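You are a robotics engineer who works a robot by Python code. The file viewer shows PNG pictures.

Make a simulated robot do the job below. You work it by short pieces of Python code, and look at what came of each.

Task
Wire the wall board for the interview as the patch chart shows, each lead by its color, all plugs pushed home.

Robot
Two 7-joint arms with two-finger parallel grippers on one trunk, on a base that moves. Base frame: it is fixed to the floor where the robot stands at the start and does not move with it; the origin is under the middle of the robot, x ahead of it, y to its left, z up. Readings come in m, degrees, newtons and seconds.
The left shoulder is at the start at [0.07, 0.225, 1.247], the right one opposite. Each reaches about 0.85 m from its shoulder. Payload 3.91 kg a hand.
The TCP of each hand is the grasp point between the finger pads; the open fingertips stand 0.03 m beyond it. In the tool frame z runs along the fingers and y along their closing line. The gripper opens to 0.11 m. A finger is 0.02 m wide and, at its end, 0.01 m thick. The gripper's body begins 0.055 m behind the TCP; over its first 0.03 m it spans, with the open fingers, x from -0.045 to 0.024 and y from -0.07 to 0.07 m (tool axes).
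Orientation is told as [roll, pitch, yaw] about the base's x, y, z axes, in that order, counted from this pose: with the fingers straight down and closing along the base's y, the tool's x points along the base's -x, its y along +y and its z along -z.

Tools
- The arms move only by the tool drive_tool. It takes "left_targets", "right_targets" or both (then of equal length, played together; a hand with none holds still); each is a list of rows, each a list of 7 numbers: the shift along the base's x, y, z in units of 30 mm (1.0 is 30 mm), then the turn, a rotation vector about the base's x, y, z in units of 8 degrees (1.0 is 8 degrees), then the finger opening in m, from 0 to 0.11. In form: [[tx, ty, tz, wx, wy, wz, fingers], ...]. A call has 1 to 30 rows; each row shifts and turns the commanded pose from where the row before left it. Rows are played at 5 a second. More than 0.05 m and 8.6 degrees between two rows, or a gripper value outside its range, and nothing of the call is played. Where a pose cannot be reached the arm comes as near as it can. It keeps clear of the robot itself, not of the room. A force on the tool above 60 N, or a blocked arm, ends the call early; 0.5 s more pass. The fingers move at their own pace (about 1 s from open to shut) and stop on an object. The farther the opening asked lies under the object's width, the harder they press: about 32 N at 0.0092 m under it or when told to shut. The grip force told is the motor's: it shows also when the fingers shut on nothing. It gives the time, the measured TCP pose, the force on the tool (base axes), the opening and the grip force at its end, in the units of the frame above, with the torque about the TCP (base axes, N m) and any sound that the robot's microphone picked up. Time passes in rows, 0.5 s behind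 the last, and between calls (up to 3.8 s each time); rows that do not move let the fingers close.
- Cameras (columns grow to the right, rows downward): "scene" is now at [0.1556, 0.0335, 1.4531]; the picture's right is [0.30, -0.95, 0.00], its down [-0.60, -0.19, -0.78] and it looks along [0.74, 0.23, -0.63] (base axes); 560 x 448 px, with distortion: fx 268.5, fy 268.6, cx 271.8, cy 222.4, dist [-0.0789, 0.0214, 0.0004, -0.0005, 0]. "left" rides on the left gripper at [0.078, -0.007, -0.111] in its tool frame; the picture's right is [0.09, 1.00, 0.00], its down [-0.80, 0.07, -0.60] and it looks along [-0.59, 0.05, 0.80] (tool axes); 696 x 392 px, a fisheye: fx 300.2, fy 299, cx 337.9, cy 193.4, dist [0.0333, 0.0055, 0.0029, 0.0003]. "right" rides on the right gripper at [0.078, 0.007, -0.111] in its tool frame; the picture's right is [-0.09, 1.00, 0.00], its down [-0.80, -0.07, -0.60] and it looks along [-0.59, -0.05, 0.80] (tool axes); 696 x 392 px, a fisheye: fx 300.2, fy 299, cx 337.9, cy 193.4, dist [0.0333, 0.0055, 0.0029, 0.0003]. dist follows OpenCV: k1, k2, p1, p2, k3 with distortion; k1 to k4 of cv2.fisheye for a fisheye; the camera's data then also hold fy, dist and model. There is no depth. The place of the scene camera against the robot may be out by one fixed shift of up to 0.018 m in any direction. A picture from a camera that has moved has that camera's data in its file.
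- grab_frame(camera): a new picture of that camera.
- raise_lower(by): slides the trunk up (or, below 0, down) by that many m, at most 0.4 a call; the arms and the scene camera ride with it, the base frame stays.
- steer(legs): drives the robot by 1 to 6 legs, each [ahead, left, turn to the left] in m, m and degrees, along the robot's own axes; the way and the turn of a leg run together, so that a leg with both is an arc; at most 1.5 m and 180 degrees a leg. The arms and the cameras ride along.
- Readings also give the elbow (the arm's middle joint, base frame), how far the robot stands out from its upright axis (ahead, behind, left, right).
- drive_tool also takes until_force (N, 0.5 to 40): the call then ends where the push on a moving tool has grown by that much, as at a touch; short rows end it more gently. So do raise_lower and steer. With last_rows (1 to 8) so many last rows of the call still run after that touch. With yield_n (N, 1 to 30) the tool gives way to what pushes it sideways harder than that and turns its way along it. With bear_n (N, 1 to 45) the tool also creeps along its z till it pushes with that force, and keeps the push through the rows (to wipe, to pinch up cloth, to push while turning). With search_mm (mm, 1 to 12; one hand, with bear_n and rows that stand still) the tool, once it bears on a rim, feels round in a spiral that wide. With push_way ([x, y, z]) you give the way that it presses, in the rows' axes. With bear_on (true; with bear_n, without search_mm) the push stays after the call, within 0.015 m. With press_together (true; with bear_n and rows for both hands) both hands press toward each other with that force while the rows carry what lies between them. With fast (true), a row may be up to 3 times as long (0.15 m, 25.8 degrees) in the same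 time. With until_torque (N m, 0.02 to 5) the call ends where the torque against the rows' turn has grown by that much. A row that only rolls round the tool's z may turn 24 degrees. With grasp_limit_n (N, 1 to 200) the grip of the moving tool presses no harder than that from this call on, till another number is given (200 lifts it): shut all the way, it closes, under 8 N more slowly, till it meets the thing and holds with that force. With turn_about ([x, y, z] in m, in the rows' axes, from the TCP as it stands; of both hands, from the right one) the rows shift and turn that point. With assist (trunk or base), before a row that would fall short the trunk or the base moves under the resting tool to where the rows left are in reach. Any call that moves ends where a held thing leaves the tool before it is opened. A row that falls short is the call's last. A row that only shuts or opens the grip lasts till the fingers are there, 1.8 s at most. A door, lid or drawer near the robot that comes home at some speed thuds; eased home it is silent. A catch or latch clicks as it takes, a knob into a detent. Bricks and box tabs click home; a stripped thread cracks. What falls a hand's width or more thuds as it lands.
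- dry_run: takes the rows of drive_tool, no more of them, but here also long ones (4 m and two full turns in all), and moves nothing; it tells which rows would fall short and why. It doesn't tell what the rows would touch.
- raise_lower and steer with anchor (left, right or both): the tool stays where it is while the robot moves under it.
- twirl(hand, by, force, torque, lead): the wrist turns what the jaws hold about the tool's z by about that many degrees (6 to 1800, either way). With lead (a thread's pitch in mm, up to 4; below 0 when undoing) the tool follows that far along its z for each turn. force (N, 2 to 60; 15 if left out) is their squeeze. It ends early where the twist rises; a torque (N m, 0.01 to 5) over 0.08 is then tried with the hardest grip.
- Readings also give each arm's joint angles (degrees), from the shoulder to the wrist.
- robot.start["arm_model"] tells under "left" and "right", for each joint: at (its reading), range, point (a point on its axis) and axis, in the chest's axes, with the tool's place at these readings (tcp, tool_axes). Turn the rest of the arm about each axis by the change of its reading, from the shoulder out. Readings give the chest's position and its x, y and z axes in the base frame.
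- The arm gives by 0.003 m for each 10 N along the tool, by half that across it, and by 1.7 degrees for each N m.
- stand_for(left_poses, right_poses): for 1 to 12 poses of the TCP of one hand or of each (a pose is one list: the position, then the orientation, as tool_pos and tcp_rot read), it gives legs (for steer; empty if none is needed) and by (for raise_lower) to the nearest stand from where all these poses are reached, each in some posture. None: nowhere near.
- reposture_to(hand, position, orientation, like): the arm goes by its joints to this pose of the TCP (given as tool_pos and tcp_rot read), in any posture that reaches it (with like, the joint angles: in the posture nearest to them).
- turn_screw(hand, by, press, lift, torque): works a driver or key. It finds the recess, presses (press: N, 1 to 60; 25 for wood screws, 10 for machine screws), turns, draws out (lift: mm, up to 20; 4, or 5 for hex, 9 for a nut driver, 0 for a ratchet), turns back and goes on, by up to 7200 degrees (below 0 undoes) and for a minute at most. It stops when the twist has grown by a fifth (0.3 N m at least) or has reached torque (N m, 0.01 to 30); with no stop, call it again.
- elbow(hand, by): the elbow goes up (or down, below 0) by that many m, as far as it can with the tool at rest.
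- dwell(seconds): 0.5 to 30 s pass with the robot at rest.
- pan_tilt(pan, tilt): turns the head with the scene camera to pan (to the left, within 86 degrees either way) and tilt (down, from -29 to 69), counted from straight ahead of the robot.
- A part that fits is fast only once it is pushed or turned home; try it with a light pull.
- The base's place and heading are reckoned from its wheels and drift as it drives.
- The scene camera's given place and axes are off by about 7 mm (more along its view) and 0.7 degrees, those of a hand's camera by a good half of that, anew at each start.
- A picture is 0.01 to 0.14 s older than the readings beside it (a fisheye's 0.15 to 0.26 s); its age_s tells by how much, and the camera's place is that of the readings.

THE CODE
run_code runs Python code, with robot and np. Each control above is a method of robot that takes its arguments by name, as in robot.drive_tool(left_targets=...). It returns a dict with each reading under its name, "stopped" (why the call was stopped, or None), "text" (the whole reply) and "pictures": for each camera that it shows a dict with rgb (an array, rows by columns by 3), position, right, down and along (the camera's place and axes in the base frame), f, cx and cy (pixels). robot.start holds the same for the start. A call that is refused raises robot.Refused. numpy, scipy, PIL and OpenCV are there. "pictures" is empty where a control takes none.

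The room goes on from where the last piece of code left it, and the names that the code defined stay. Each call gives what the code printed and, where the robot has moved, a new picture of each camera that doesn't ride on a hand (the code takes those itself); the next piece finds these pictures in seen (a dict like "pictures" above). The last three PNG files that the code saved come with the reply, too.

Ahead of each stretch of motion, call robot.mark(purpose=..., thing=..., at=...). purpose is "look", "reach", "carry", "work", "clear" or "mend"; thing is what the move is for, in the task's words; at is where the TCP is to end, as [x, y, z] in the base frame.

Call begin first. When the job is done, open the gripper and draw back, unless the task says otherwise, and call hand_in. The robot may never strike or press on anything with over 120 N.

Request:
begin()

```text
The code runs in /workdir/runs/start0.
time_s: 0.0
left_tool_pos: [0.4026, 0.3296, 1.2592]
left_tcp_rot: [-0.1, 0.2, 0.0]
left_contact_force: [-0.3, 0.6, 0.1]
left_moment: [-0.04, 0.0, -0.01]
left_grip_width: 0.1101
left_gripper_force: 0.1
left_joint angles: [-4.0, 144.6, 22.1, 104.8, -83.8, 55.5, 121.6]
left_elbow: [0.1064, 0.3928, 1.4939]
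right_tool_pos: [0.3685, -0.0754, 1.3053]
right_tcp_rot: [0.0, 0.1, 0.0]
right_contact_force: [-0.6, -0.4, 0.3]
right_moment: [0.0, 0.03, -0.01]
right_grip_width: 0.1099
right_gripper_force: 0.1
right_joint angles: [163.0, 18.6, -116.9, 101.5, -83.7, 66.2, 158.9]
right_elbow: [0.1626, -0.3068, 1.5233]
trunk travel left (down, up): [-0.742, 0.198]
robot x, y, heading: [0.0, -0.0011, -0.1]
stands out: [0.454, 0.265, 0.473, 0.372]
chest position: [0.0028, 0.0001, 1.2472]
chest axes: [[1.0, 0.0, -0.0029], [0.0, 1.0, -0.001], [0.0029, 0.001, 1.0]]
head pan, tilt: [17.5, 38.7]
at 0 s; pictures: scene
```

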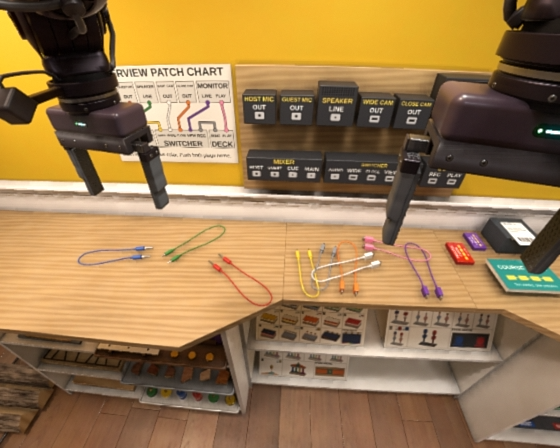

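```python
import numpy as np, cv2, json
from PIL import Image
print(robot.start.keys())
print(robot.start['arm_model'])
def sv(name, img, scale=1, box=None):
    if box is not None:
        x0,y0,x1,y1=box; img=img[y0:y1,x0:x1]
    if scale!=1:
        img=cv2.resize(img,None,fx=scale,fy=scale,interpolation=cv2.INTER_CUBIC)
    Image.fromarray(img).save(name)
s=robot.grab_frame(camera='scene'); p0=s['pictures']['scene']
print({k:v for k,v in p0.items() if k!='rgb'})
l=robot.grab_frame(camera='left')['pictures']['left']
r=robot.grab_frame(camera='right')['pictures']['right']
print({k:v for k,v in l.items() if k!='rgb'})
sv('s.png',p0['rgb'],2.5); sv('l.png',l['rgb'],2); sv('r.png',r['rgb'],2)
```

```text
dict_keys(['stopped', 'text', 'time_s', 'left_tool_pos', 'left_tcp_rot', 'left_contact_force', 'left_moment', 'left_grip_width', 'left_gripper_force', 'left_joint angles', 'left_elbow', 'right_tool_pos', 'right_tcp_rot', 'right_contact_force', 'right_moment', 'right_grip_width', 'right_gripper_force', 'right_joint angles', 'right_elbow', 'trunk travel left (down, up)', 'robot x, y, heading', 'stands out', 'chest position', 'chest axes', 'head pan, tilt', 'pictures', 'arm_model'])
{'left': {'at': [-4.05, 144.57, 22.12, 104.76, -83.76, 55.51, 121.59], 'range': [[-66.0, 170.0], [-23.0, 147.0], [-147.0, 147.0], [2.0, 144.0], [-84.0, 84.0], [-115.0, 115.0], [-172.0, 172.0]], 'point': [[0.0664, 0.1538, 0.0005], [0.0664, 0.2238, 0.0006], [0.0714, 0.2759, 0.0738], [0.1017, 0.3913, 0.2478], [0.3624, 0.2743, 0.2479], [0.3949, 0.327, 0.2056], [0.3952, 0.3271, 0.1506]], 'axis': [[0.0, -1.0, -0.001], [0.9977, 0.0001, -0.0677], [-0.0551, -0.5789, -0.8135], [0.3393, 0.7554, -0.5605], [-0.2926, -0.4816, -0.8261], [-0.8518, 0.5238, -0.0037], [-0.0048, -0.0009, 1.0]], 'slides': [False, False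, False, False, False, False, False], 'tcp': [0.3959, 0.3272, 0.0156], 'tool_axes': [[-1.0, 0.0, -0.0048], [0.0, 1.0, 0.0009], [0.0048, 0.0009, -1.0]]}, 'right': {'at': [162.96, 18.65, -116.9, 101.48, -83.74, 66.19, 158.93], 'range': [[-66.0, 170.0], [-23.0, 147.0], [-147.0, 147.0], [2.0, 144.0], [-84.0, 84.0], [-115.0, 115.0], [-172.0, 172.0]], 'point': [[0.0664, -0.1562, 0.0002], [0.0664, -0.2262, 0.0002], [0.0911, -0.2551, 0.0817], [0.1592, -0.3055, 0.2749], [0.2951, -0.0543, 0.2816], [0.3593, -0.0789, 0.2516], [0.3595, -0.0788, 0.1966]], 'axis': [[0.0, -1.0, -0.001], [0.9569, 0.0003, -0.2903], [0.2751, -0.3206, 0.9064], [-0.8114, 0.4283, 0.3977], [0.3722, -0.146, 0.9166], [0.3595, 0.9331, 0.0027], [0.0049, 0.001, -1.0]], 'slides': [False, False, False, False, False, False, False], 'tcp': [0.3602, -0.0787, 0.0616], 'tool_axes': [[-1.0, -0.0001, -0.0049], [-0.0001, 1.0, 0.001], [0.0049, 0.001, -1.0]]}}
{'position': array([0.1556, 0.0335, 1.4531]), 'right': array([ 3.013e-01, -9.535e-01,  1.000e-04]), 'down': array([-0.5982, -0.1891, -0.7787]), 'along': array([ 0.7425,  0.2346, -0.6274]), 'f': 268.5, 'cx': 271.8, 'cy': 222.4, 'fy': 268.6, 'dist': array([-0.0789,  0.0214,  0.0004, -0.0005,  0.    ]), 'model': 'radial', 'age_s': 0.023}
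{'position': array([0.3248, 0.3234, 1.3704]), 'right': array([-8.92e-02,  9.96e-01, -8.00e-04]), 'down': array([0.802 , 0.0723, 0.5929]), 'along': array([ 0.5905,  0.0523, -0.8053]), 'f': 300.2, 'cx': 337.9, 'cy': 193.4, 'fy': 299.0, 'dist': array([0.0333, 0.0055, 0.0029, 0.0003]), 'model': 'fisheye', 'age_s': 0.201}
at 0 s; pictures: s.png, l.png, r.png
```

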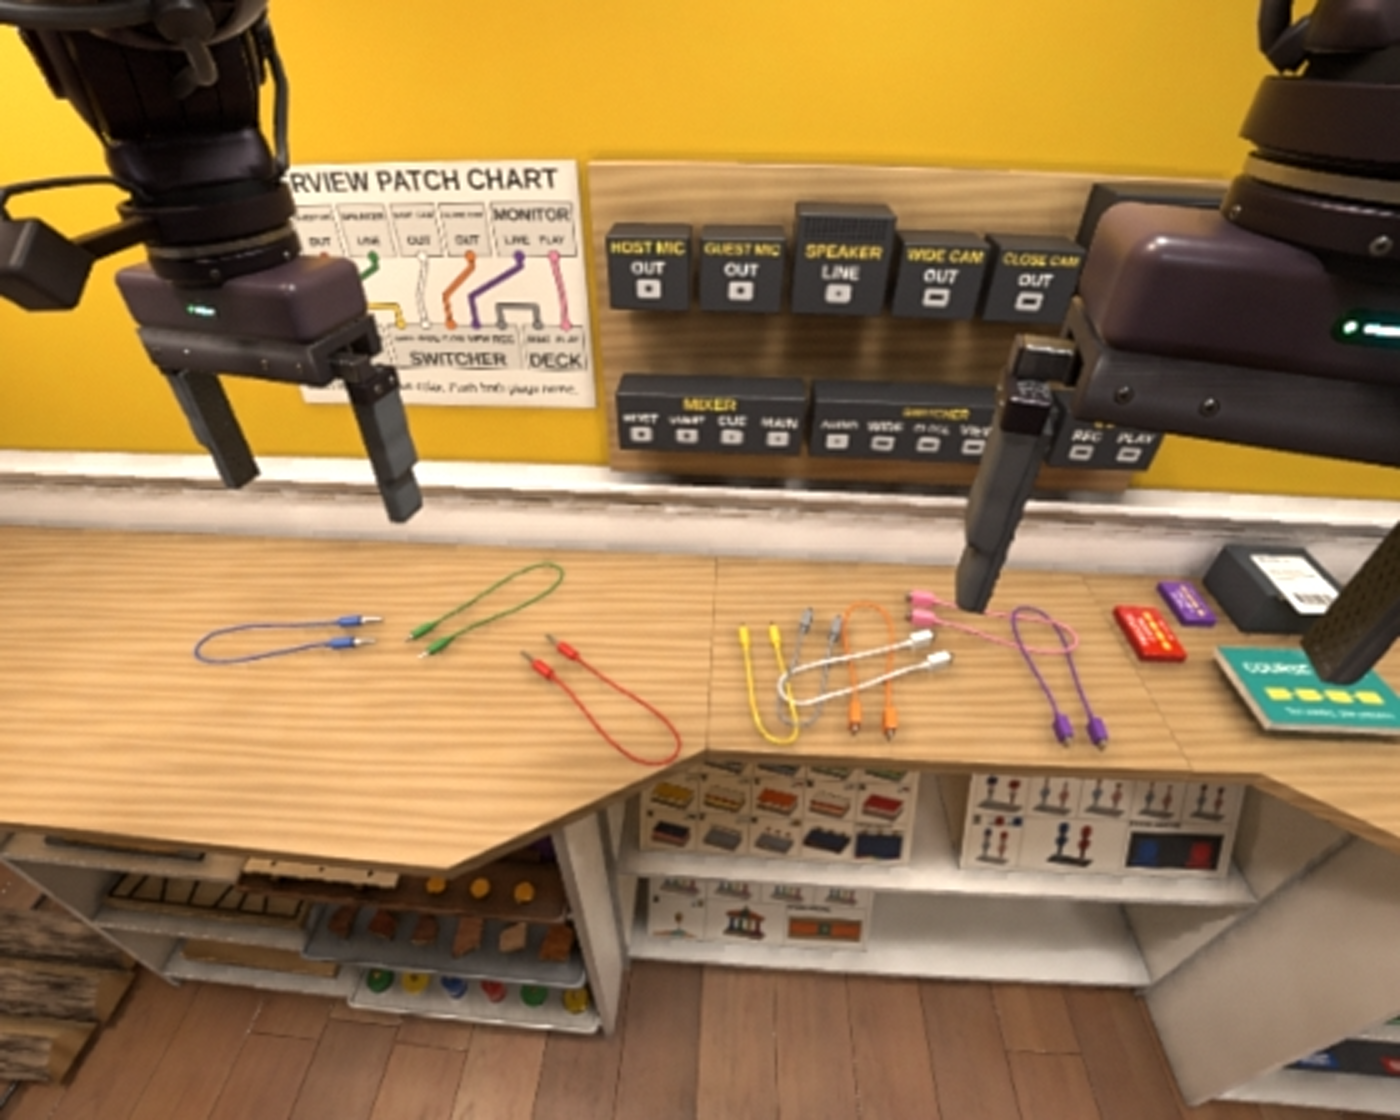

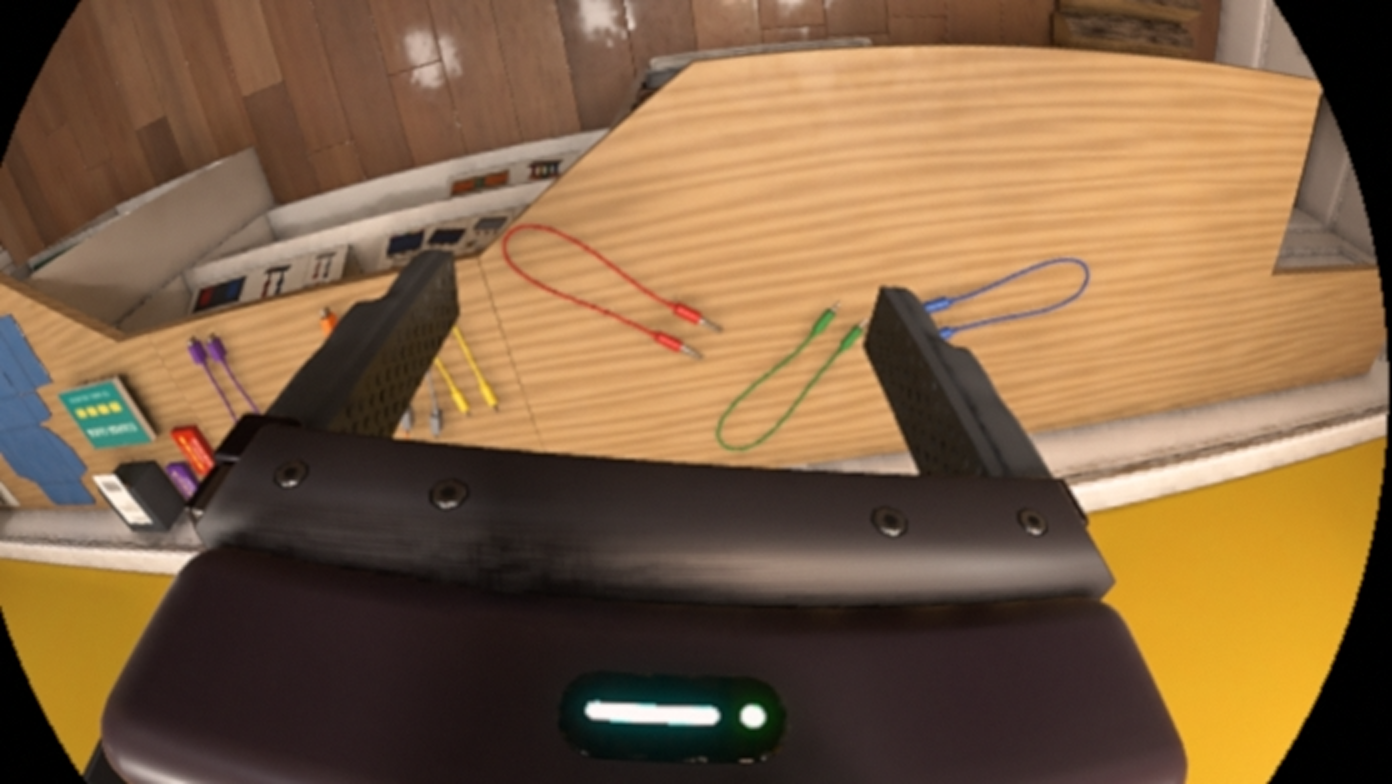

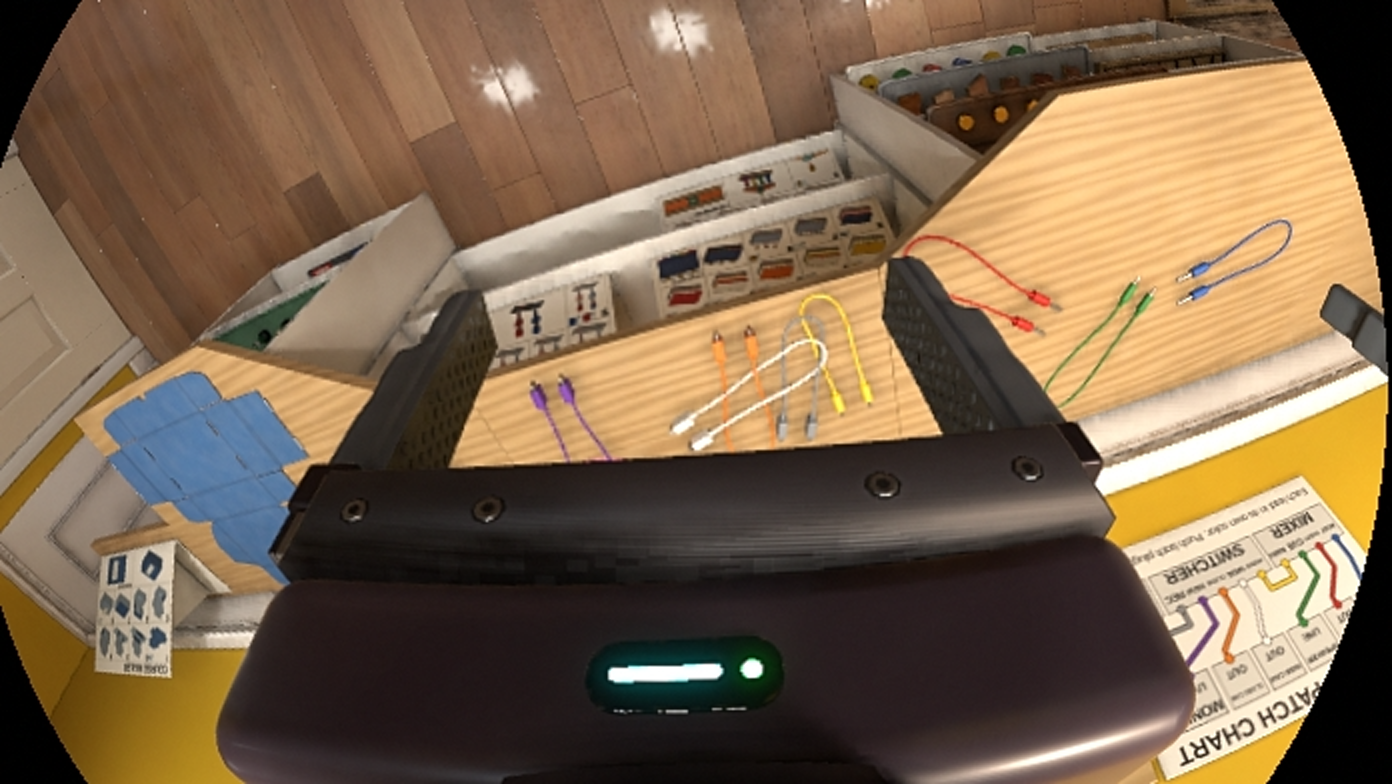

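```python
from scipy.spatial.transform import Rotation as Rot
from scipy.optimize import least_squares
np.set_printoptions(precision=4, suppress=True, linewidth=150)
def Kd(p):
    return np.array([[p['f'],0,p['cx']],[0,p['fy'],p['cy']],[0,0,1.]]), np.array(p['dist'],float)
def camR(p):
    R=np.array([p['right'],p['down'],p['along']],float).T
    u,s,vt=np.linalg.svd(R); return u@vt
def ray(p,uv):
    K,d=Kd(p); pt=np.array(uv,float).reshape(-1,1,2)
    if p['model']=='fisheye':
        xy=(pt[:,0,:]-[p['cx'],p['cy']])/[p['f'],p['fy']]
        td=np.linalg.norm(xy,axis=1); t=td.copy()
        for i in range(20):
            f=t*(1+d[0]*t**2+d[1]*t**4+d[2]*t**6+d[3]*t**8)-td
            g=1+3*d[0]*t**2+5*d[1]*t**4+7*d[2]*t**6+9*d[3]*t**8
            t-=f/g
        v=np.c_[xy/np.maximum(td,1e-9)[:,None]*np.sin(t)[:,None],np.cos(t)]
    else:
        xy=cv2.undistortPointsIter(pt,K,d,None,None,(3,50,1e-9))[:,0,:] if hasattr(cv2,'undistortPointsIter') else cv2.undistortPoints(pt,K,d)[:,0,:]
        v=np.c_[xy,np.ones(len(xy))]; v/=np.linalg.norm(v,axis=1)[:,None]
    w=v@camR(p).T
    return w[0] if np.ndim(uv)==1 else w
def proj(p,X):
    X=np.array(X,float); one=X.ndim==1
    c=(X.reshape(-1,3)-p['position'])@camR(p); K,d=Kd(p)
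    if p['model']=='fisheye':
        rr=np.hypot(c[:,0],c[:,1]); t=np.arctan2(rr,c[:,2])
        td=t*(1+d[0]*t**2+d[1]*t**4+d[2]*t**6+d[3]*t**8)
        uv=c[:,:2]/np.maximum(rr,1e-12)[:,None]*td[:,None]*[p['f'],p['fy']]+[p['cx'],p['cy']]
    else:
        x=c[:,0]/c[:,2]; y=c[:,1]/c[:,2]; r2=x*x+y*y
        k=1+d[0]*r2+d[1]*r2**2+d[4]*r2**3
        xd=x*k+2*d[2]*x*y+d[3]*(r2+2*x*x); yd=y*k+d[2]*(r2+2*y*y)+2*d[3]*x*y
        uv=np.c_[xd*p['f']+p['cx'],yd*p['fy']+p['cy']]
    return uv[0] if one else uv
def tri(*obs):
    A=np.zeros((3,3)); b=np.zeros(3)
    for p,uv in obs:
        d=ray(p,uv); M=np.eye(3)-np.outer(d,d); A+=M; b+=M@p['position']
    X=np.linalg.solve(A,b)
    return X,[np.round(proj(p,X)-np.array(uv),1) for p,uv in obs]
def onplane(p,uv,n,c):
    d=ray(p,uv); n=np.array(n,float)
    t=(c-n@p['position'])/(d@n)
    return p['position']+(d*t if np.ndim(uv)==1 else d*t[:,None])
def onz(p,uv,z): return onplane(p,uv,[0,0,1],z)
S=lambda x,y:((x+.5)/2.5-.5,(y+.5)/2.5-.5)
H=lambda x,y:((x+.5)/2-.5,(y+.5)/2-.5)
l0,r0=l,r
print('red1',tri((p0,S(567,650)),(l,H(670,342)),(r,H(1022,324))))
print('red2',tri((p0,S(543,667)),(l,H(686,312)),(r,H(1039,298))))
print('green',tri((p0,S(436,646)),(l,H(824,321)),(r,H(1128,294))))
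print('blue',tri((p0,S(345,642)),(l,H(936,305)),(r,H(1200,270))))
print('corner',tri((p0,S(455,868)),(l,H(693,62)),(r,H(1058,94))))
print('purple',tri((p0,S(1098,730)),(l,H(197,351)),(r,H(539,398))))
print('chart green top',tri((p0,S(374,257)),(r,H(1304,622))))
print('chart white top',tri((p0,S(422,257)),(r,H(1266,640))))
print('chart orange top',tri((p0,S(470,257)),(r,H(1229,658))))
print('chart orange bot',tri((p0,S(451,325)),(r,H(1224,592))))
sv('a.png',np.rot90(r['rgb'],2).copy(),6,(0,0,160,170))
sv('b.png',p0['rgb'],5,(110,50,330,200))
```

```text
red1 (array([0.674 , 0.347 , 0.8157]), [array([0.8, 2.3]), array([-0.2,  1.2]), array([1.9, 1.3])])
red2 (array([0.633 , 0.3601, 0.8213]), [array([0.8, 2.6]), array([-0.3,  1.6]), array([2.1, 1.3])])
green (array([0.6322, 0.5131, 0.8137]), [array([1.6, 1.7]), array([0.5, 1.2]), array([2. , 0.3])])
blue (array([0.5949, 0.6333, 0.8183]), [array([0.3, 1.9]), array([-0.4,  1.2]), array([1.4, 0.9])])
corner (array([0.381 , 0.3406, 0.8057]), [array([-1.2,  1.9]), array([-1.3,  1.7]), array([0.6, 0.7])])
purple (array([ 0.725 , -0.2818,  0.8301]), [array([-1.5,  2.4]), array([-1.,  2.]), array([-0.3,  0.8])])
chart green top (array([0.8597, 0.6529, 1.229 ]), [array([0.5, 2.7]), array([1.4, 2.7])])
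chart white top (array([0.8835, 0.5997, 1.2252]), [array([0.5, 2.8]), array([1.4, 2.9])])
chart orange top (array([0.894 , 0.5369, 1.2266]), [array([0.4, 2.8]), array([1.3, 2.9])])
chart orange bot (array([0.8765, 0.5715, 1.1451]), [array([0.4, 2.2]), array([1.2, 2.4])])
at 0 s; pictures: a.png, b.png
```

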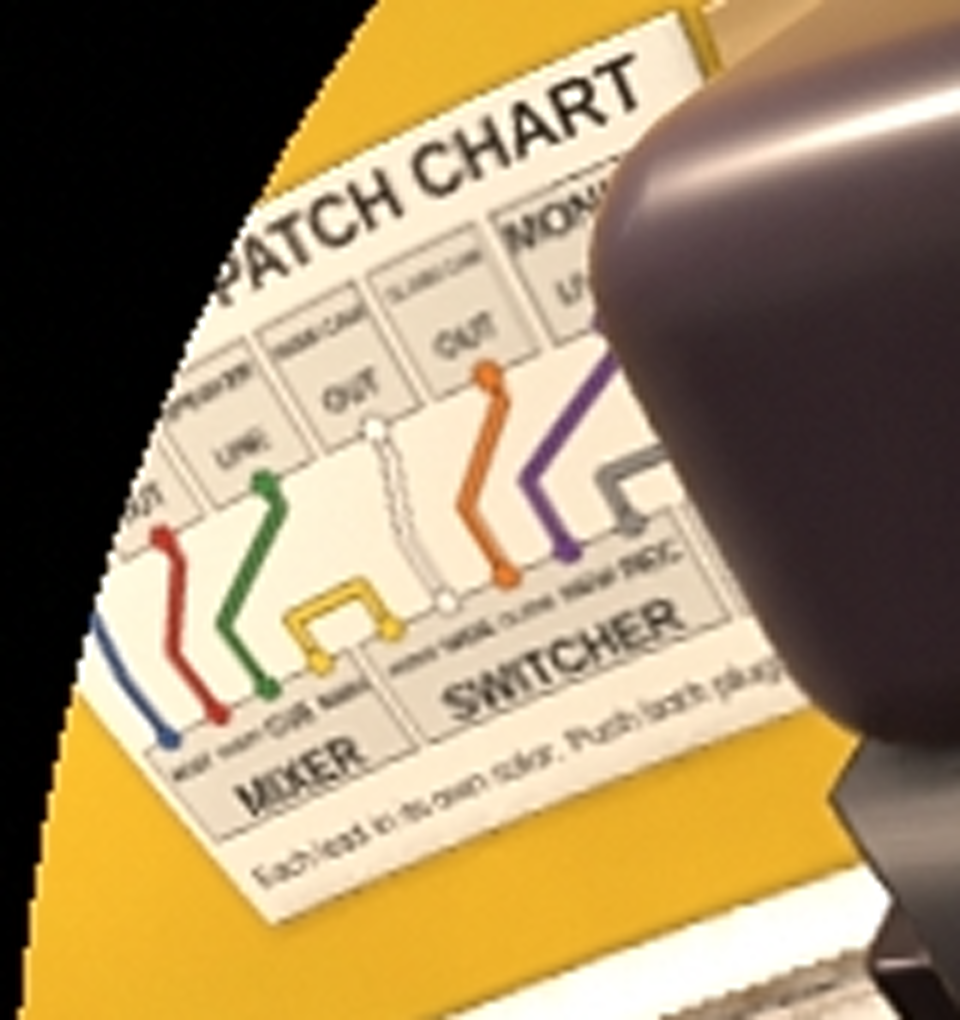

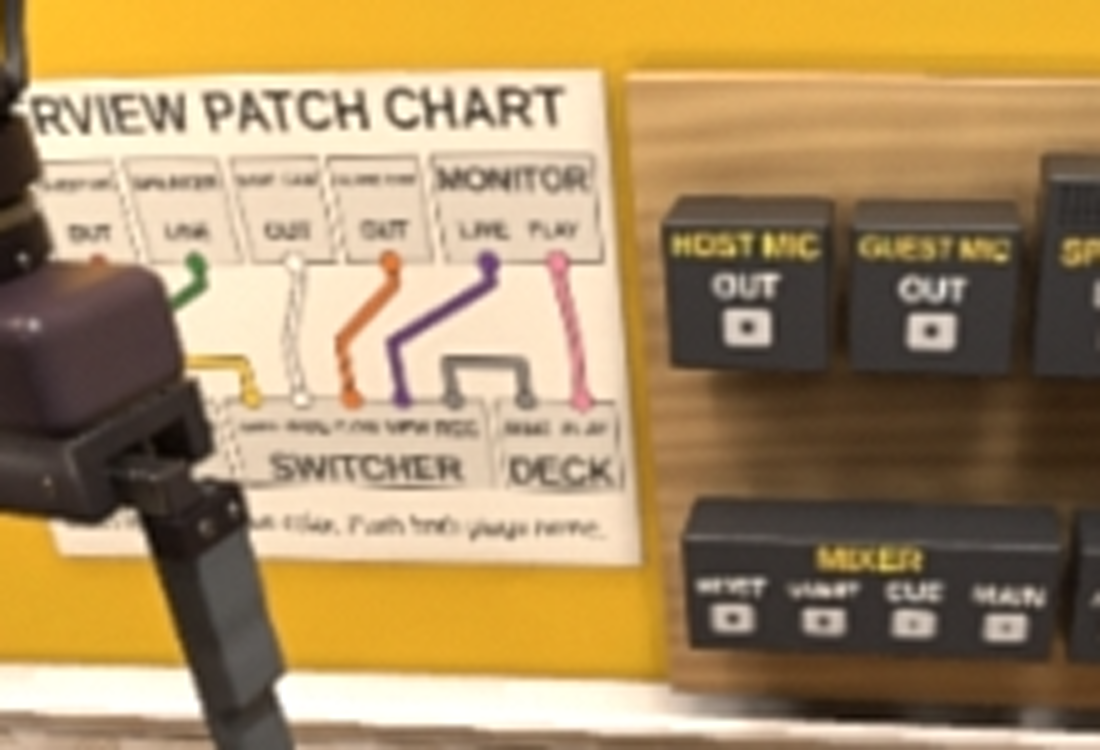

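```python
zb=0.81
for nm,pts in dict(back=[(20,527),(300,540),(716,558),(1085,575),(1180,580)],front=[(20,826),(455,868),(707,750),(1258,774),(1390,845)],seam=[(716,560),(707,750),(1085,577),(1192,770)]).items():
    print(nm,[np.round(onz(p0,S(*q),zb)[:2],3).tolist() for q in pts])
sv('a.png',p0['rgb'],5,(230,55,480,205))
sv('b.png',p0['rgb'],7,(280,225,460,310))
sv('c.png',np.rot90(r['rgb'],2).copy(),7,(240,150,440,260))
```

```text
back [[0.652, 1.385], [0.773, 0.873], [0.93, 0.221], [1.06, -0.325], [1.093, -0.469]]
front [[0.269, 0.807], [0.385, 0.338], [0.594, 0.14], [0.74, -0.47], [0.683, -0.578]]
seam [[0.926, 0.22], [0.594, 0.14], [1.055, -0.325], [0.725, -0.396]]
at 0 s; pictures: a.png, b.png, c.png
```

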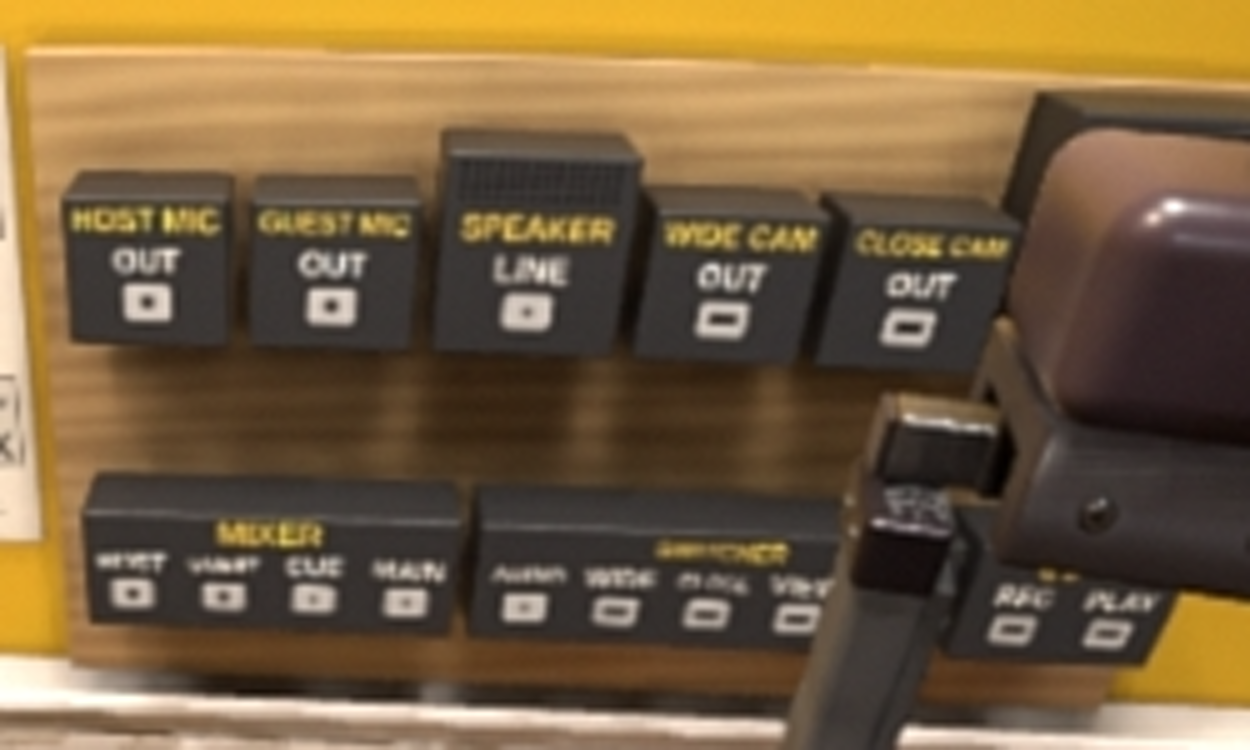

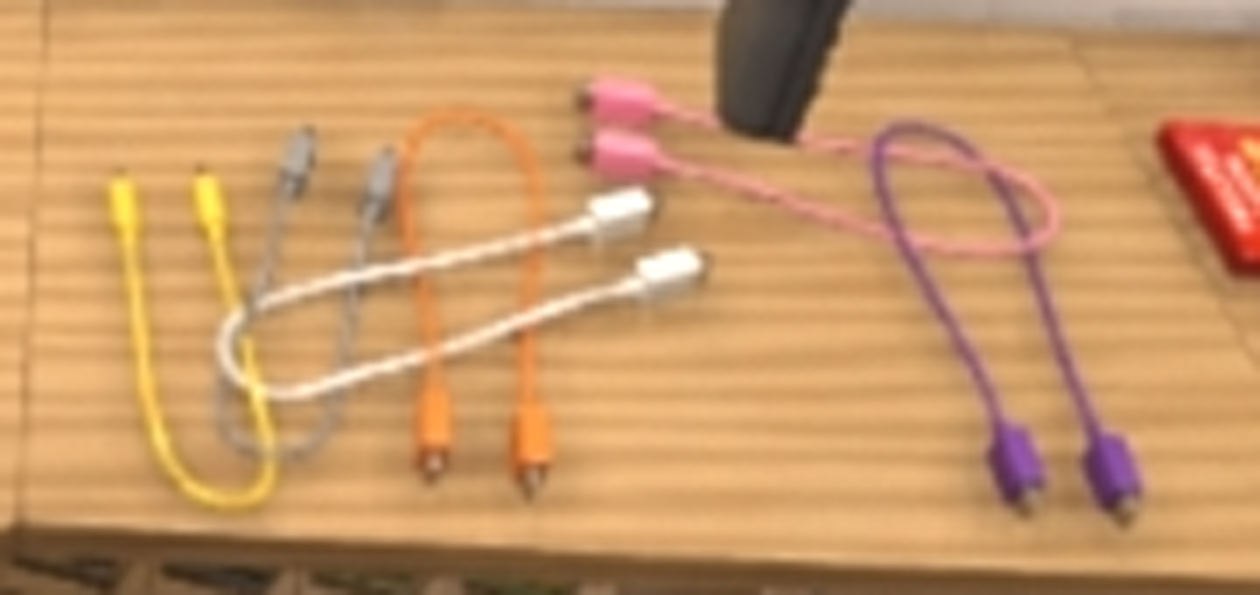

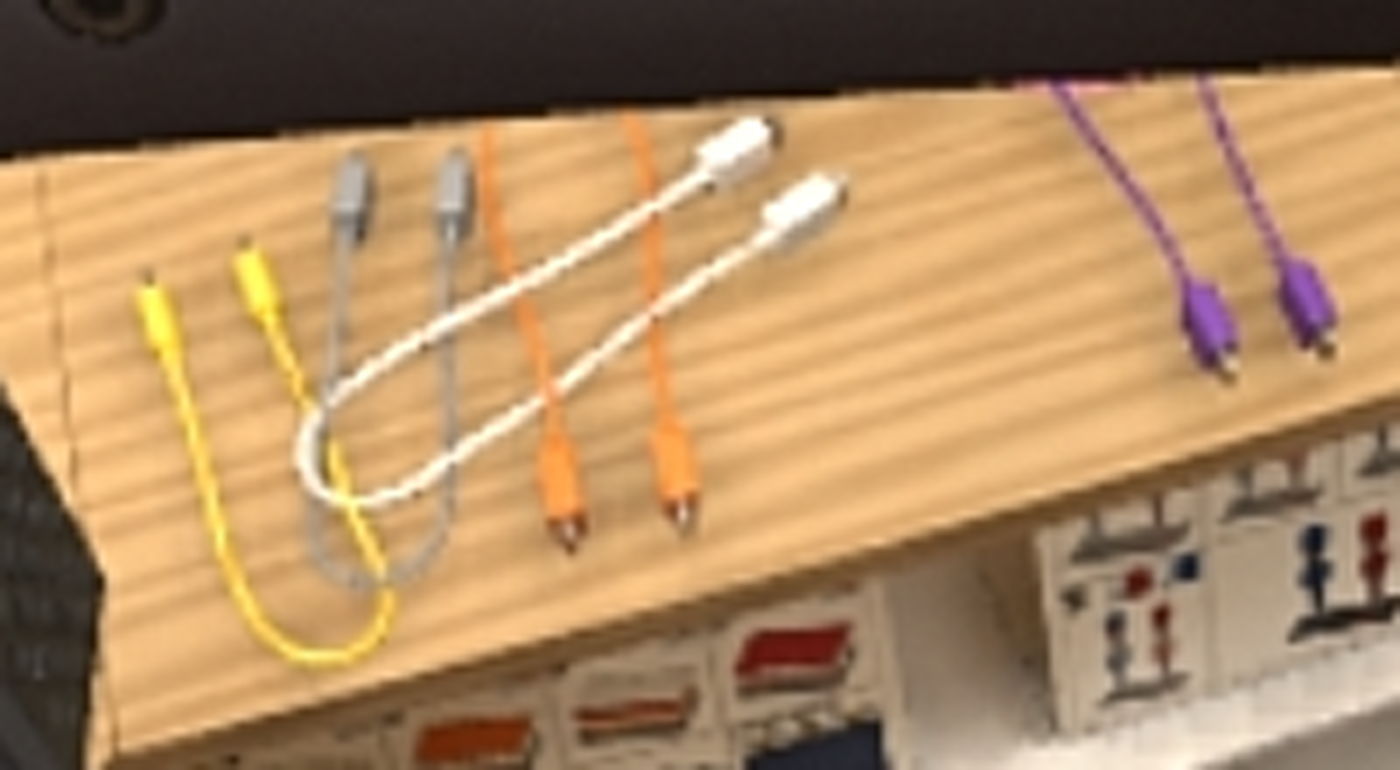

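```python
import time
PSI=np.radians(13.4)
def Rz(a): return Rot.from_euler('z',a).as_matrix()
WR=Rz(PSI)   # columns: u (into wall), v (left), z
toW=lambda X: np.array(X)@WR
frW=lambda X: np.array(X)@WR.T
Z5=lambda x,y:((x+.5)/5-.5+230,(y+.5)/5-.5+55)
socks=dict(hostmic=(147,302),guestmic=(331,306),speaker=(526,312),widecam=(721,319),closecam=(908,327),host=(132,593),guest=(223,596),cue=(313,599),main=(405,603),audio=(524,607),wide=(615,611),close=(705,615),view=(796,619),drec=(1012,630),dplay=(1107,634))
for k,q in socks.items(): print(k,toW(onplane(p0,Z5(*q),WR[:,0],0.915)))
pl=dict(blue1=((343,621),(382,620)),blue2=((330,643),(374,641)),green1=((431,625),(405,642)),green2=((445,640),(420,657)),red1=((578,659),(547,634)),red2=((555,676),(521,651)),yel1=((745,645),(743,622)),yel2=((776,643),(772,620)),gray1=((803,632),(811,606)),gray2=((832,640),(839,614)),or1=((854,700),(854,736)),or2=((890,705),(890,740)),wh1=((909,641),(936,634)),wh2=((927,661),(954,656)),pk1=((935,600),(904,597)),pk2=((935,618),(904,615)),pu1=((1059,714),(1067,747)),pu2=((1094,717),(1103,750)))
for k,(a,b) in pl.items():
    A=toW(onz(p0,S(*a),0.817));B=toW(onz(p0,S(*b),0.817));d=B-A
    print(k,A[:2],B[:2],round(np.linalg.norm(d),3),round(np.degrees(np.arctan2(d[1],d[0]))))
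for k,pts in dict(blue=[(343,621),(300,623),(250,626),(215,633),(197,652),(215,662),(260,657),(300,648),(330,643)],yel=[(745,645),(749,690),(757,725),(780,741),(796,728),(790,690),(776,643)],orange=[(854,700),(850,660),(845,620),(862,603),(888,615),(892,660),(890,705)],pur=[(1059,714),(1035,670),(1014,625),(1025,607),(1055,622),(1075,670),(1094,717)]).items():
    P=np.array([onz(p0,S(*q),0.812) for q in pts]); print(k,np.linalg.norm(np.diff(P,axis=0),axis=1).sum())
AM=robot.start['arm_model']
def fk(hand,q,full=False):
    m=AM[hand]; R=np.eye(3); t=np.zeros(3); pts=[];axs=[]
    for i in range(7):
        a=np.array(m['axis'][i]); a=a/np.linalg.norm(a); p=np.array(m['point'][i])
        pts.append(R@p+t); axs.append(R@a)
        Ri=Rot.from_rotvec(a*np.radians(q[i]-m['at'][i])).as_matrix()
        t=R@(p-Ri@p)+t; R=R@Ri
    P=R@np.array(m['tcp'])+t; T=R@np.array(m['tool_axes']).T
    return (P,T,np.array(pts),np.array(axs)) if full else (P,T)
print(fk('left',AM['left']['at']))
print(fk('left',[0]*7,True)); print(fk('right',[0]*7,True))
```

```text
hostmic [0.915  0.0868 1.2234]
guestmic [ 0.915  -0.0152  1.2237]
speaker [ 0.915  -0.1222  1.2238]
widecam [ 0.915  -0.2288  1.2243]
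closecam [ 0.915  -0.3316  1.2248]
host [0.915  0.1016 1.0406]
guest [0.915  0.0435 1.0407]
cue [ 0.915  -0.0134  1.0409]
main [ 0.915  -0.0714  1.0405]
audio [ 0.915  -0.146   1.0411]
wide [ 0.915  -0.2031  1.0411]
close [ 0.915  -0.2596  1.0411]
view [ 0.915  -0.317   1.0412]
drec [ 0.915  -0.4544  1.041 ]
dplay [ 0.915  -0.5153  1.0416]
blue1 [0.773  0.5053] [0.7793 0.4512] 0.054 -83
blue2 [0.7313 0.5037] [0.7399 0.4455] 0.059 -82
green1 [0.7754 0.3795] [0.7415 0.4029] 0.041 145
green2 [0.7495 0.3506] [0.7172 0.3729] 0.039 145
red1 [0.7302 0.1684] [0.771  0.2179] 0.064 50
red2 [0.6999 0.1916] [0.7382 0.2447] 0.065 54
yel1 [ 0.7702 -0.0438] [ 0.8128 -0.0412] 0.043 4
yel2 [ 0.7766 -0.0843] [ 0.8194 -0.0804] 0.043 5
gray1 [ 0.7993 -0.121 ] [ 0.851  -0.1356] 0.054 -16
gray2 [ 0.787  -0.1582] [ 0.8375 -0.1729] 0.053 -16
or1 [ 0.6879 -0.1748] [ 0.6352 -0.1684] 0.053 173
or2 [ 0.6829 -0.2173] [ 0.632  -0.2091] 0.052 171
wh1 [ 0.7919 -0.2603] [ 0.8073 -0.2994] 0.042 -68
wh2 [ 0.7574 -0.277 ] [ 0.7684 -0.3143] 0.039 -74
pk1 [ 0.8755 -0.313 ] [ 0.8789 -0.2697] 0.043 86
pk2 [ 0.8384 -0.3049] [ 0.8416 -0.2628] 0.042 86
pu1 [ 0.6805 -0.4204] [ 0.6329 -0.413 ] 0.048 171
pu2 [ 0.6781 -0.4622] [ 0.6307 -0.4541] 0.048 170
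blue 0.399133463103758
yel 0.32603124920636406
orange 0.3853905600688192
pur 0.4078925892401543
(array([0.3959, 0.3272, 0.0156]), array([[-1.    ,  0.    ,  0.0048],
       [ 0.    ,  1.    ,  0.0009],
       [-0.0048,  0.0009, -1.    ]]))
(array([ 0.0689,  0.2246, -0.8495]), array([[-1.    , -0.0001,  0.003 ],
       [-0.0001,  1.    ,  0.001 ],
       [-0.003 ,  0.001 , -1.    ]]), array([[ 0.0664,  0.1538,  0.0005],
       [ 0.0664,  0.2238,  0.0006],
       [ 0.0667,  0.2239, -0.0894],
       [ 0.0873,  0.2242, -0.2994],
       [ 0.0681,  0.2244, -0.5845],
       [ 0.0684,  0.2244, -0.6594],
       [ 0.0685,  0.2245, -0.7144]]), array([[ 0.    , -1.    , -0.001 ],
       [ 1.    ,  0.    ,  0.0029],
       [-0.0029, -0.001 ,  1.    ],
       [ 0.    , -1.    , -0.001 ],
       [ 1.    ,  0.0001,  0.003 ],
       [ 0.0001, -1.    , -0.0011],
       [-0.003 , -0.001 ,  1.    ]]))
(array([ 0.069 , -0.2254, -0.8499]), array([[-1.    , -0.0001,  0.0029],
       [-0.0001,  1.    ,  0.0011],
       [-0.0029,  0.0011, -1.    ]]), array([[ 0.0664, -0.1562,  0.0002],
       [ 0.0664, -0.2262,  0.0001],
       [ 0.0667, -0.2262, -0.0899],
       [ 0.0873, -0.2259, -0.2998],
       [ 0.0681, -0.2256, -0.5849],
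       [ 0.0683, -0.2256, -0.6599],
       [ 0.0686, -0.2256, -0.7149]]), array([[ 0.    , -1.    , -0.001 ],
       [-1.    ,  0.    , -0.0029],
       [ 0.0028,  0.0011, -1.    ],
       [-0.    , -1.    , -0.001 ],
       [-1.    ,  0.    , -0.0028],
       [-0.0001, -1.    , -0.0011],
       [ 0.0029,  0.0011, -1.    ]]))
at 0 s; pictures: none, as the robot has not moved
```

```python
def nrm(v): v=np.array(v,float); return v/np.linalg.norm(v)
R0=np.array([[-1,0,0],[0,1,0],[0,0,-1.]])
def rpy2R(rpy): return Rot.from_euler('xyz',rpy,degrees=True).as_matrix()@R0
def R2rpy(R): return Rot.from_matrix(R@R0.T).as_euler('xyz',degrees=True)
def toolR(a,n,th,flip=True):
    a=nrm(a); n=nrm(np.array(n,float)-a*(a@np.array(n,float))); t=np.radians(th)
    z=np.sin(t)*a-np.cos(t)*n; x=(np.cos(t)*a+np.sin(t)*n)*(1 if flip else -1)
    return np.c_[x,np.cross(z,x),z]
def rodr(a,ang):
    K=np.array([[0,-a[2],a[1]],[a[2],0,-a[0]],[-a[1],a[0],0]]); return np.eye(3)+np.sin(ang)*K+(1-np.cos(ang))*K@K
_M={h:(np.array([nrm(a) for a in AM[h]['axis']]),np.array(AM[h]['point']),np.array(AM[h]['at']),np.array(AM[h]['tcp']),np.array(AM[h]['tool_axes']).T) for h in AM}
def fk(hand,q,full=False):
    ax,pt,at,tcp,TA=_M[hand]; R=np.eye(3); t=np.zeros(3); pts=[];axs=[]
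    for i in range(7):
        pts.append(R@pt[i]+t); axs.append(R@ax[i])
        Ri=rodr(ax[i],np.radians(q[i]-at[i])); t=R@(pt[i]-Ri@pt[i])+t; R=R@Ri
    return (R@tcp+t,R@TA,np.array(pts),np.array(axs)) if full else (R@tcp+t,R@TA)
LIM=np.array(AM['left']['range'])
def ik(hand,P,R,q0,it=80,center=0.3):
    q=np.array(q0,float); mid=LIM.mean(1); half=(LIM[:,1]-LIM[:,0])/2
    for k in range(it):
        p,T,pts,axs=fk(hand,q,True)
        e=np.r_[P-p,0.3*Rot.from_matrix(R@T.T).as_rotvec()]
        J=np.r_[np.cross(axs,p-pts).T,0.3*axs.T]
        Ji=J.T@np.linalg.inv(J@J.T+1e-4*np.eye(6))
        g=-((q-mid)/half)**3*center*(k<it-15)
        dq=Ji@e+(np.eye(7)-Ji@J)@g
        m=np.abs(dq).max()
        if m>0.3: dq*=0.3/m
        q=np.clip(q+np.degrees(dq),LIM[:,0],LIM[:,1])
    p,T=fk(hand,q)
    return q,np.linalg.norm(P-p)+0.3*np.linalg.norm(Rot.from_matrix(R@T.T).as_rotvec())
rng=np.random.default_rng(0)
def sols(hand,P,R,n=10):
    out=[]
    for i in range(n):
        q,e=ik(hand,P,R,rng.uniform(LIM[:,0]*.8,LIM[:,1]*.8))
        if e<1e-3 and not any(np.abs(q-o).max()<25 for o in out): out.append(q)
    return out
def dirv(deg): return np.array([np.cos(np.radians(deg)),np.sin(np.radians(deg)),0])
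UP=np.array([0,0,1.]); 
def test(hand,nm,G,a,n,th,chest,flip=True):
    R=toolR(a,n,th,flip); P=np.array(G)-0.02*R[:,2]-np.array(chest)
    ss=sols(hand,P,R)
    print(hand,nm,[(np.round(q).astype(int).tolist(),np.round(fk(hand,q,True)[2][3],2).tolist()) for q in ss])
ch=[0.13,0.2,1.2]
test('right','yel pick',[0.79,-0.06,0.82],dirv(4),UP,50,ch)
test('right','main above',[0.895,-0.07,1.04],dirv(0),UP,50,ch)
test('right','audio right',[0.895,-0.146,1.04],dirv(0),[0,-1,0],50,ch)
test('left','green pick',[0.745,0.36,0.82],dirv(145),UP,50,ch)
test('left','red pick',[0.72,0.2,0.82],dirv(52),UP,50,ch)
test('left','blue pick',[0.735,0.49,0.82],dirv(-82),UP,50,ch)
test('left','cue left',[0.895,-0.013,1.04],dirv(0),[0,1,0],50,ch)
test('left','speaker left',[0.895,-0.12,1.22],dirv(0),[0,1,0],50,ch)
test('left','host left',[0.895,0.1,1.04],dirv(0),[0,1,0],50,ch)
ch=[0.27,-0.2,1.2]
test('right','orange pick',[0.66,-0.2,0.82],dirv(172),UP,50,ch)
test('right','purple pick',[0.66,-0.44,0.82],dirv(172),UP,50,ch)
test('right','pink pick',[0.84,-0.29,0.82],dirv(86),UP,50,ch)
test('right','white pick',[0.76,-0.29,0.82],dirv(-72),UP,50,ch)
test('right','gray pick',[0.81,-0.16,0.82],dirv(-16),UP,50,ch)
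test('right','wide right',[0.895,-0.2,1.04],dirv(0),[0,-1,0],50,ch)
test('right','dplay right',[0.895,-0.515,1.04],dirv(0),[0,-1,0],50,ch)
test('right','mplay right',[0.895,-0.515,1.22],dirv(0),[0,-1,0],50,ch)
test('right','wide left',[0.895,-0.2,1.04],dirv(0),[0,1,0],50,ch)
```

```text
right yel pick [([45, 52, -66, 89, -18, -33, -97], [0.21, -0.45, -0.13])]
right main above [([79, 42, -66, 71, -52, -30, -81], [0.3, -0.41, -0.04]), ([54, -17, 22, 73, 44, -64, 117], [0.31, -0.14, -0.15])]
right audio right [([57, 46, -45, 46, -27, 41, -41], [0.26, -0.43, -0.11]), ([85, 10, 108, 33, 55, -78, 111], [0.36, -0.3, -0.03])]
left green pick []
left red pick [([50, -7, -69, 54, -21, -101, -53], [0.3, 0.17, -0.18])]
left blue pick [([63, 29, -138, 8, 71, 72, -53], [0.3, 0.36, -0.14]), ([82, 44, -125, 50, -15, 63, -130], [0.29, 0.42, -0.04]), ([50, 1, 49, 46, 32, -109, 36], [0.31, 0.24, -0.18]), ([51, -2, 66, 49, -18, -109, 77], [0.31, 0.23, -0.18])]
left cue left [([63, -10, -66, 38, 6, 0, -38], [0.33, 0.15, -0.12])]
left speaker left []
left host left [([65, 13, -78, 60, 8, -2, -24], [0.34, 0.27, -0.12])]
right orange pick [([90, -13, -144, 50, -65, 80, 155], [0.36, -0.15, -0.02])]
right purple pick []
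right pink pick [([76, 40, -103, 72, -32, 35, -134], [0.3, -0.4, -0.06])]
right white pick []
right gray pick [([50, 9, -81, 85, -33, -88, -56], [0.3, -0.25, -0.19])]
right wide right [([36, 38, -53, 104, 1, -12, -40], [0.22, -0.4, -0.19])]
right dplay right [([19, 72, -31, 93, 1, 29, -20], [0.12, -0.51, -0.09]), ([8, 57, -5, 92, -25, 27, -36], [0.11, -0.48, -0.16]), ([-65, 116, 18, 89, 52, 17, 12], [0.2, -0.49, 0.04])]
right mplay right [([45, 82, -36, 100, -12, 25, -4], [0.12, -0.52, -0.03]), ([-22, 106, 11, 100, 19, 24, 14], [0.12, -0.51, 0.07])]
right wide left []
at 0 s; pictures: none, as the robot has not moved
```

```python
robot.mark(purpose='look',thing='floor in front of the bench',at=list(robot.start['left_tool_pos']))
o=robot.pan_tilt(pan=17.5,tilt=69); print(o['text'])
p1=robot.grab_frame(camera='scene')['pictures']['scene']; sv('s.png',p1['rgb'],2.5)
```

```text
time_s: 1.4
left_tool_pos: [0.4024, 0.3293, 1.2593]
left_tcp_rot: [-0.1, 0.2, 0.0]
left_contact_force: [1.0, 0.3, -0.3]
left_moment: [0.02, 0.0, 0.03]
left_grip_width: 0.1101
left_gripper_force: 0.2
left_joint angles: [-4.1, 144.6, 22.1, 104.7, -83.8, 55.6, 121.6]
left_elbow: [0.1064, 0.3928, 1.4939]
right_tool_pos: [0.3683, -0.0757, 1.3049]
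right_tcp_rot: [0.0, 0.1, 0.0]
right_contact_force: [-0.8, 0.6, -0.7]
right_moment: [0.01, 0.01, -0.02]
right_grip_width: 0.1099
right_gripper_force: 0.1
right_joint angles: [162.9, 18.7, -116.9, 101.5, -83.8, 66.2, 158.9]
right_elbow: [0.1626, -0.3068, 1.5233]
trunk travel left (down, up): [-0.742, 0.198]
robot x, y, heading: [0.0, -0.0011, -0.1]
stands out: [0.454, 0.265, 0.473, 0.372]
chest position: [0.0028, 0.0001, 1.2472]
chest axes: [[1.0, 0.0, -0.0029], [0.0, 1.0, -0.001], [0.0029, 0.001, 1.0]]
head pan, tilt: [17.5, 68.7]
at 1 s; pictures: scene, s.png
```

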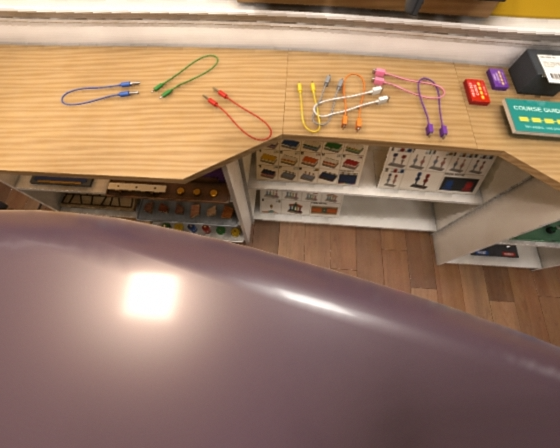

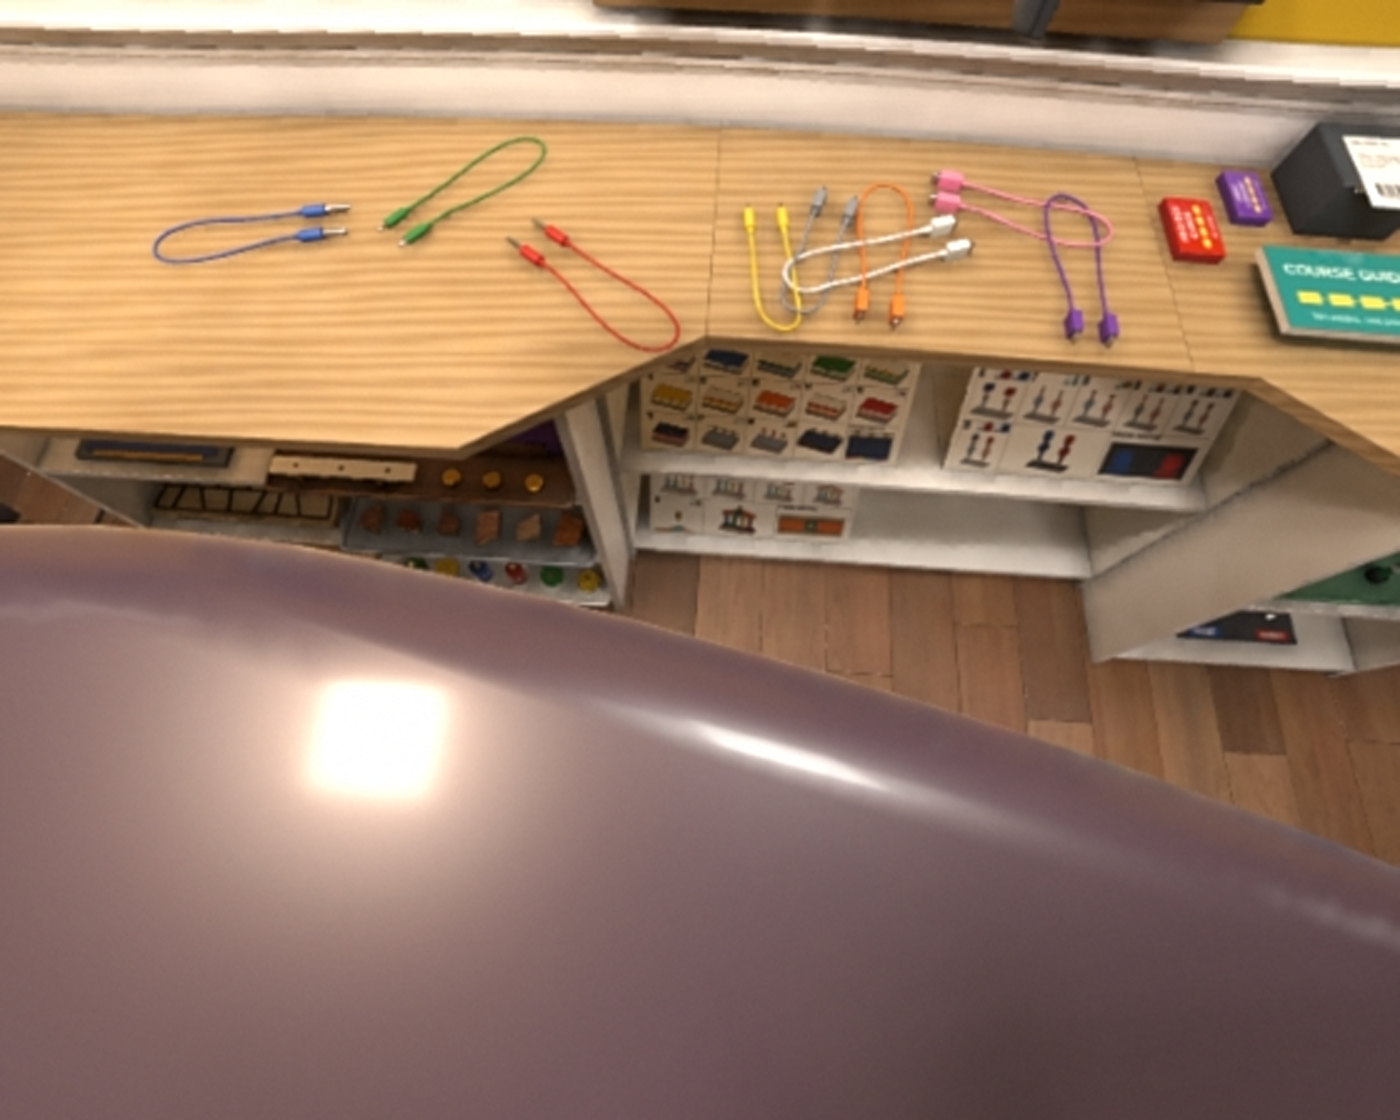

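```python
for nm,q in dict(lcorner=(612,1033),lleft=(165,985),cl=(632,965),cr=(1145,990),rc=(1190,1100)).items(): print(nm,toW(onz(p0,S(*q),0)))
for q in [(100,0),(60,40),(348,0),(600,0),(620,10),(20,110)]: print(q,onz(r0,q,0.0),onz(r0,q,0.3))
for q in [(60,2),(348,0),(200,0),(600,0)]: print('l',q,onz(l0,q,0.0),onz(l0,q,0.3))
for nm,G,a,th in [('green',[0.745,0.36,0.82],145,45),('blue',[0.735,0.49,0.82],-82,50)]:
    R=WR@toolR(dirv(a),UP,th); P=frW(G)-0.02*R[:,2]
    print(nm,robot.stand_for(left_poses=[list(P)+list(R2rpy(R))]))
```

```text
lcorner [0.5328 0.1511 0.    ]
lleft [0.528  1.0522 0.    ]
cl [0.6552 0.1287 0.    ]
cr [ 0.6618 -0.8908  0.    ]
rc [ 0.4848 -0.8926  0.    ]
(100, 0) [ 0.0061 -1.257   0.    ] [ 0.0662 -1.0057  0.3   ]
(60, 40) [ 0.1129 -1.6359  0.    ] [ 0.1503 -1.3044  0.3   ]
(348, 0) [ 0.2893 -0.0264  0.    ] [ 0.2895 -0.0354  0.3   ]
(600, 0) [0.1888 1.3198 0.    ] [0.2102 1.026  0.3   ]
(620, 10) [0.2147 1.4904 0.    ] [0.2306 1.1605 0.3   ]
(20, 110) [ 0.4113 -2.3139 -0.    ] [ 0.3856 -1.839   0.3   ]
l (60, 2) [ 0.2176 -1.146   0.    ] [ 0.241  -0.8244  0.3   ]
l (348, 0) [0.3169 0.3642 0.    ] [0.3187 0.3553 0.3   ]
l (200, 0) [ 0.3246 -0.2886  0.    ] [ 0.3247 -0.1547  0.3   ]
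l (600, 0) [-0.0083  1.6278  0.    ] [0.0646 1.3423 0.3   ]
green {'stopped': None, 'text': 'legs: [[0.225, 0.075, 0.0]]\nby: -0.2', 'legs': [[0.225, 0.075, 0.0]], 'by': -0.2, 'pictures': {}}
blue {'stopped': None, 'text': 'legs: [[0.15, 0.225, 0.0]]\nby: -0.1', 'legs': [[0.15, 0.225, 0.0]], 'by': -0.1, 'pictures': {}}
at 1 s; pictures: scene
```

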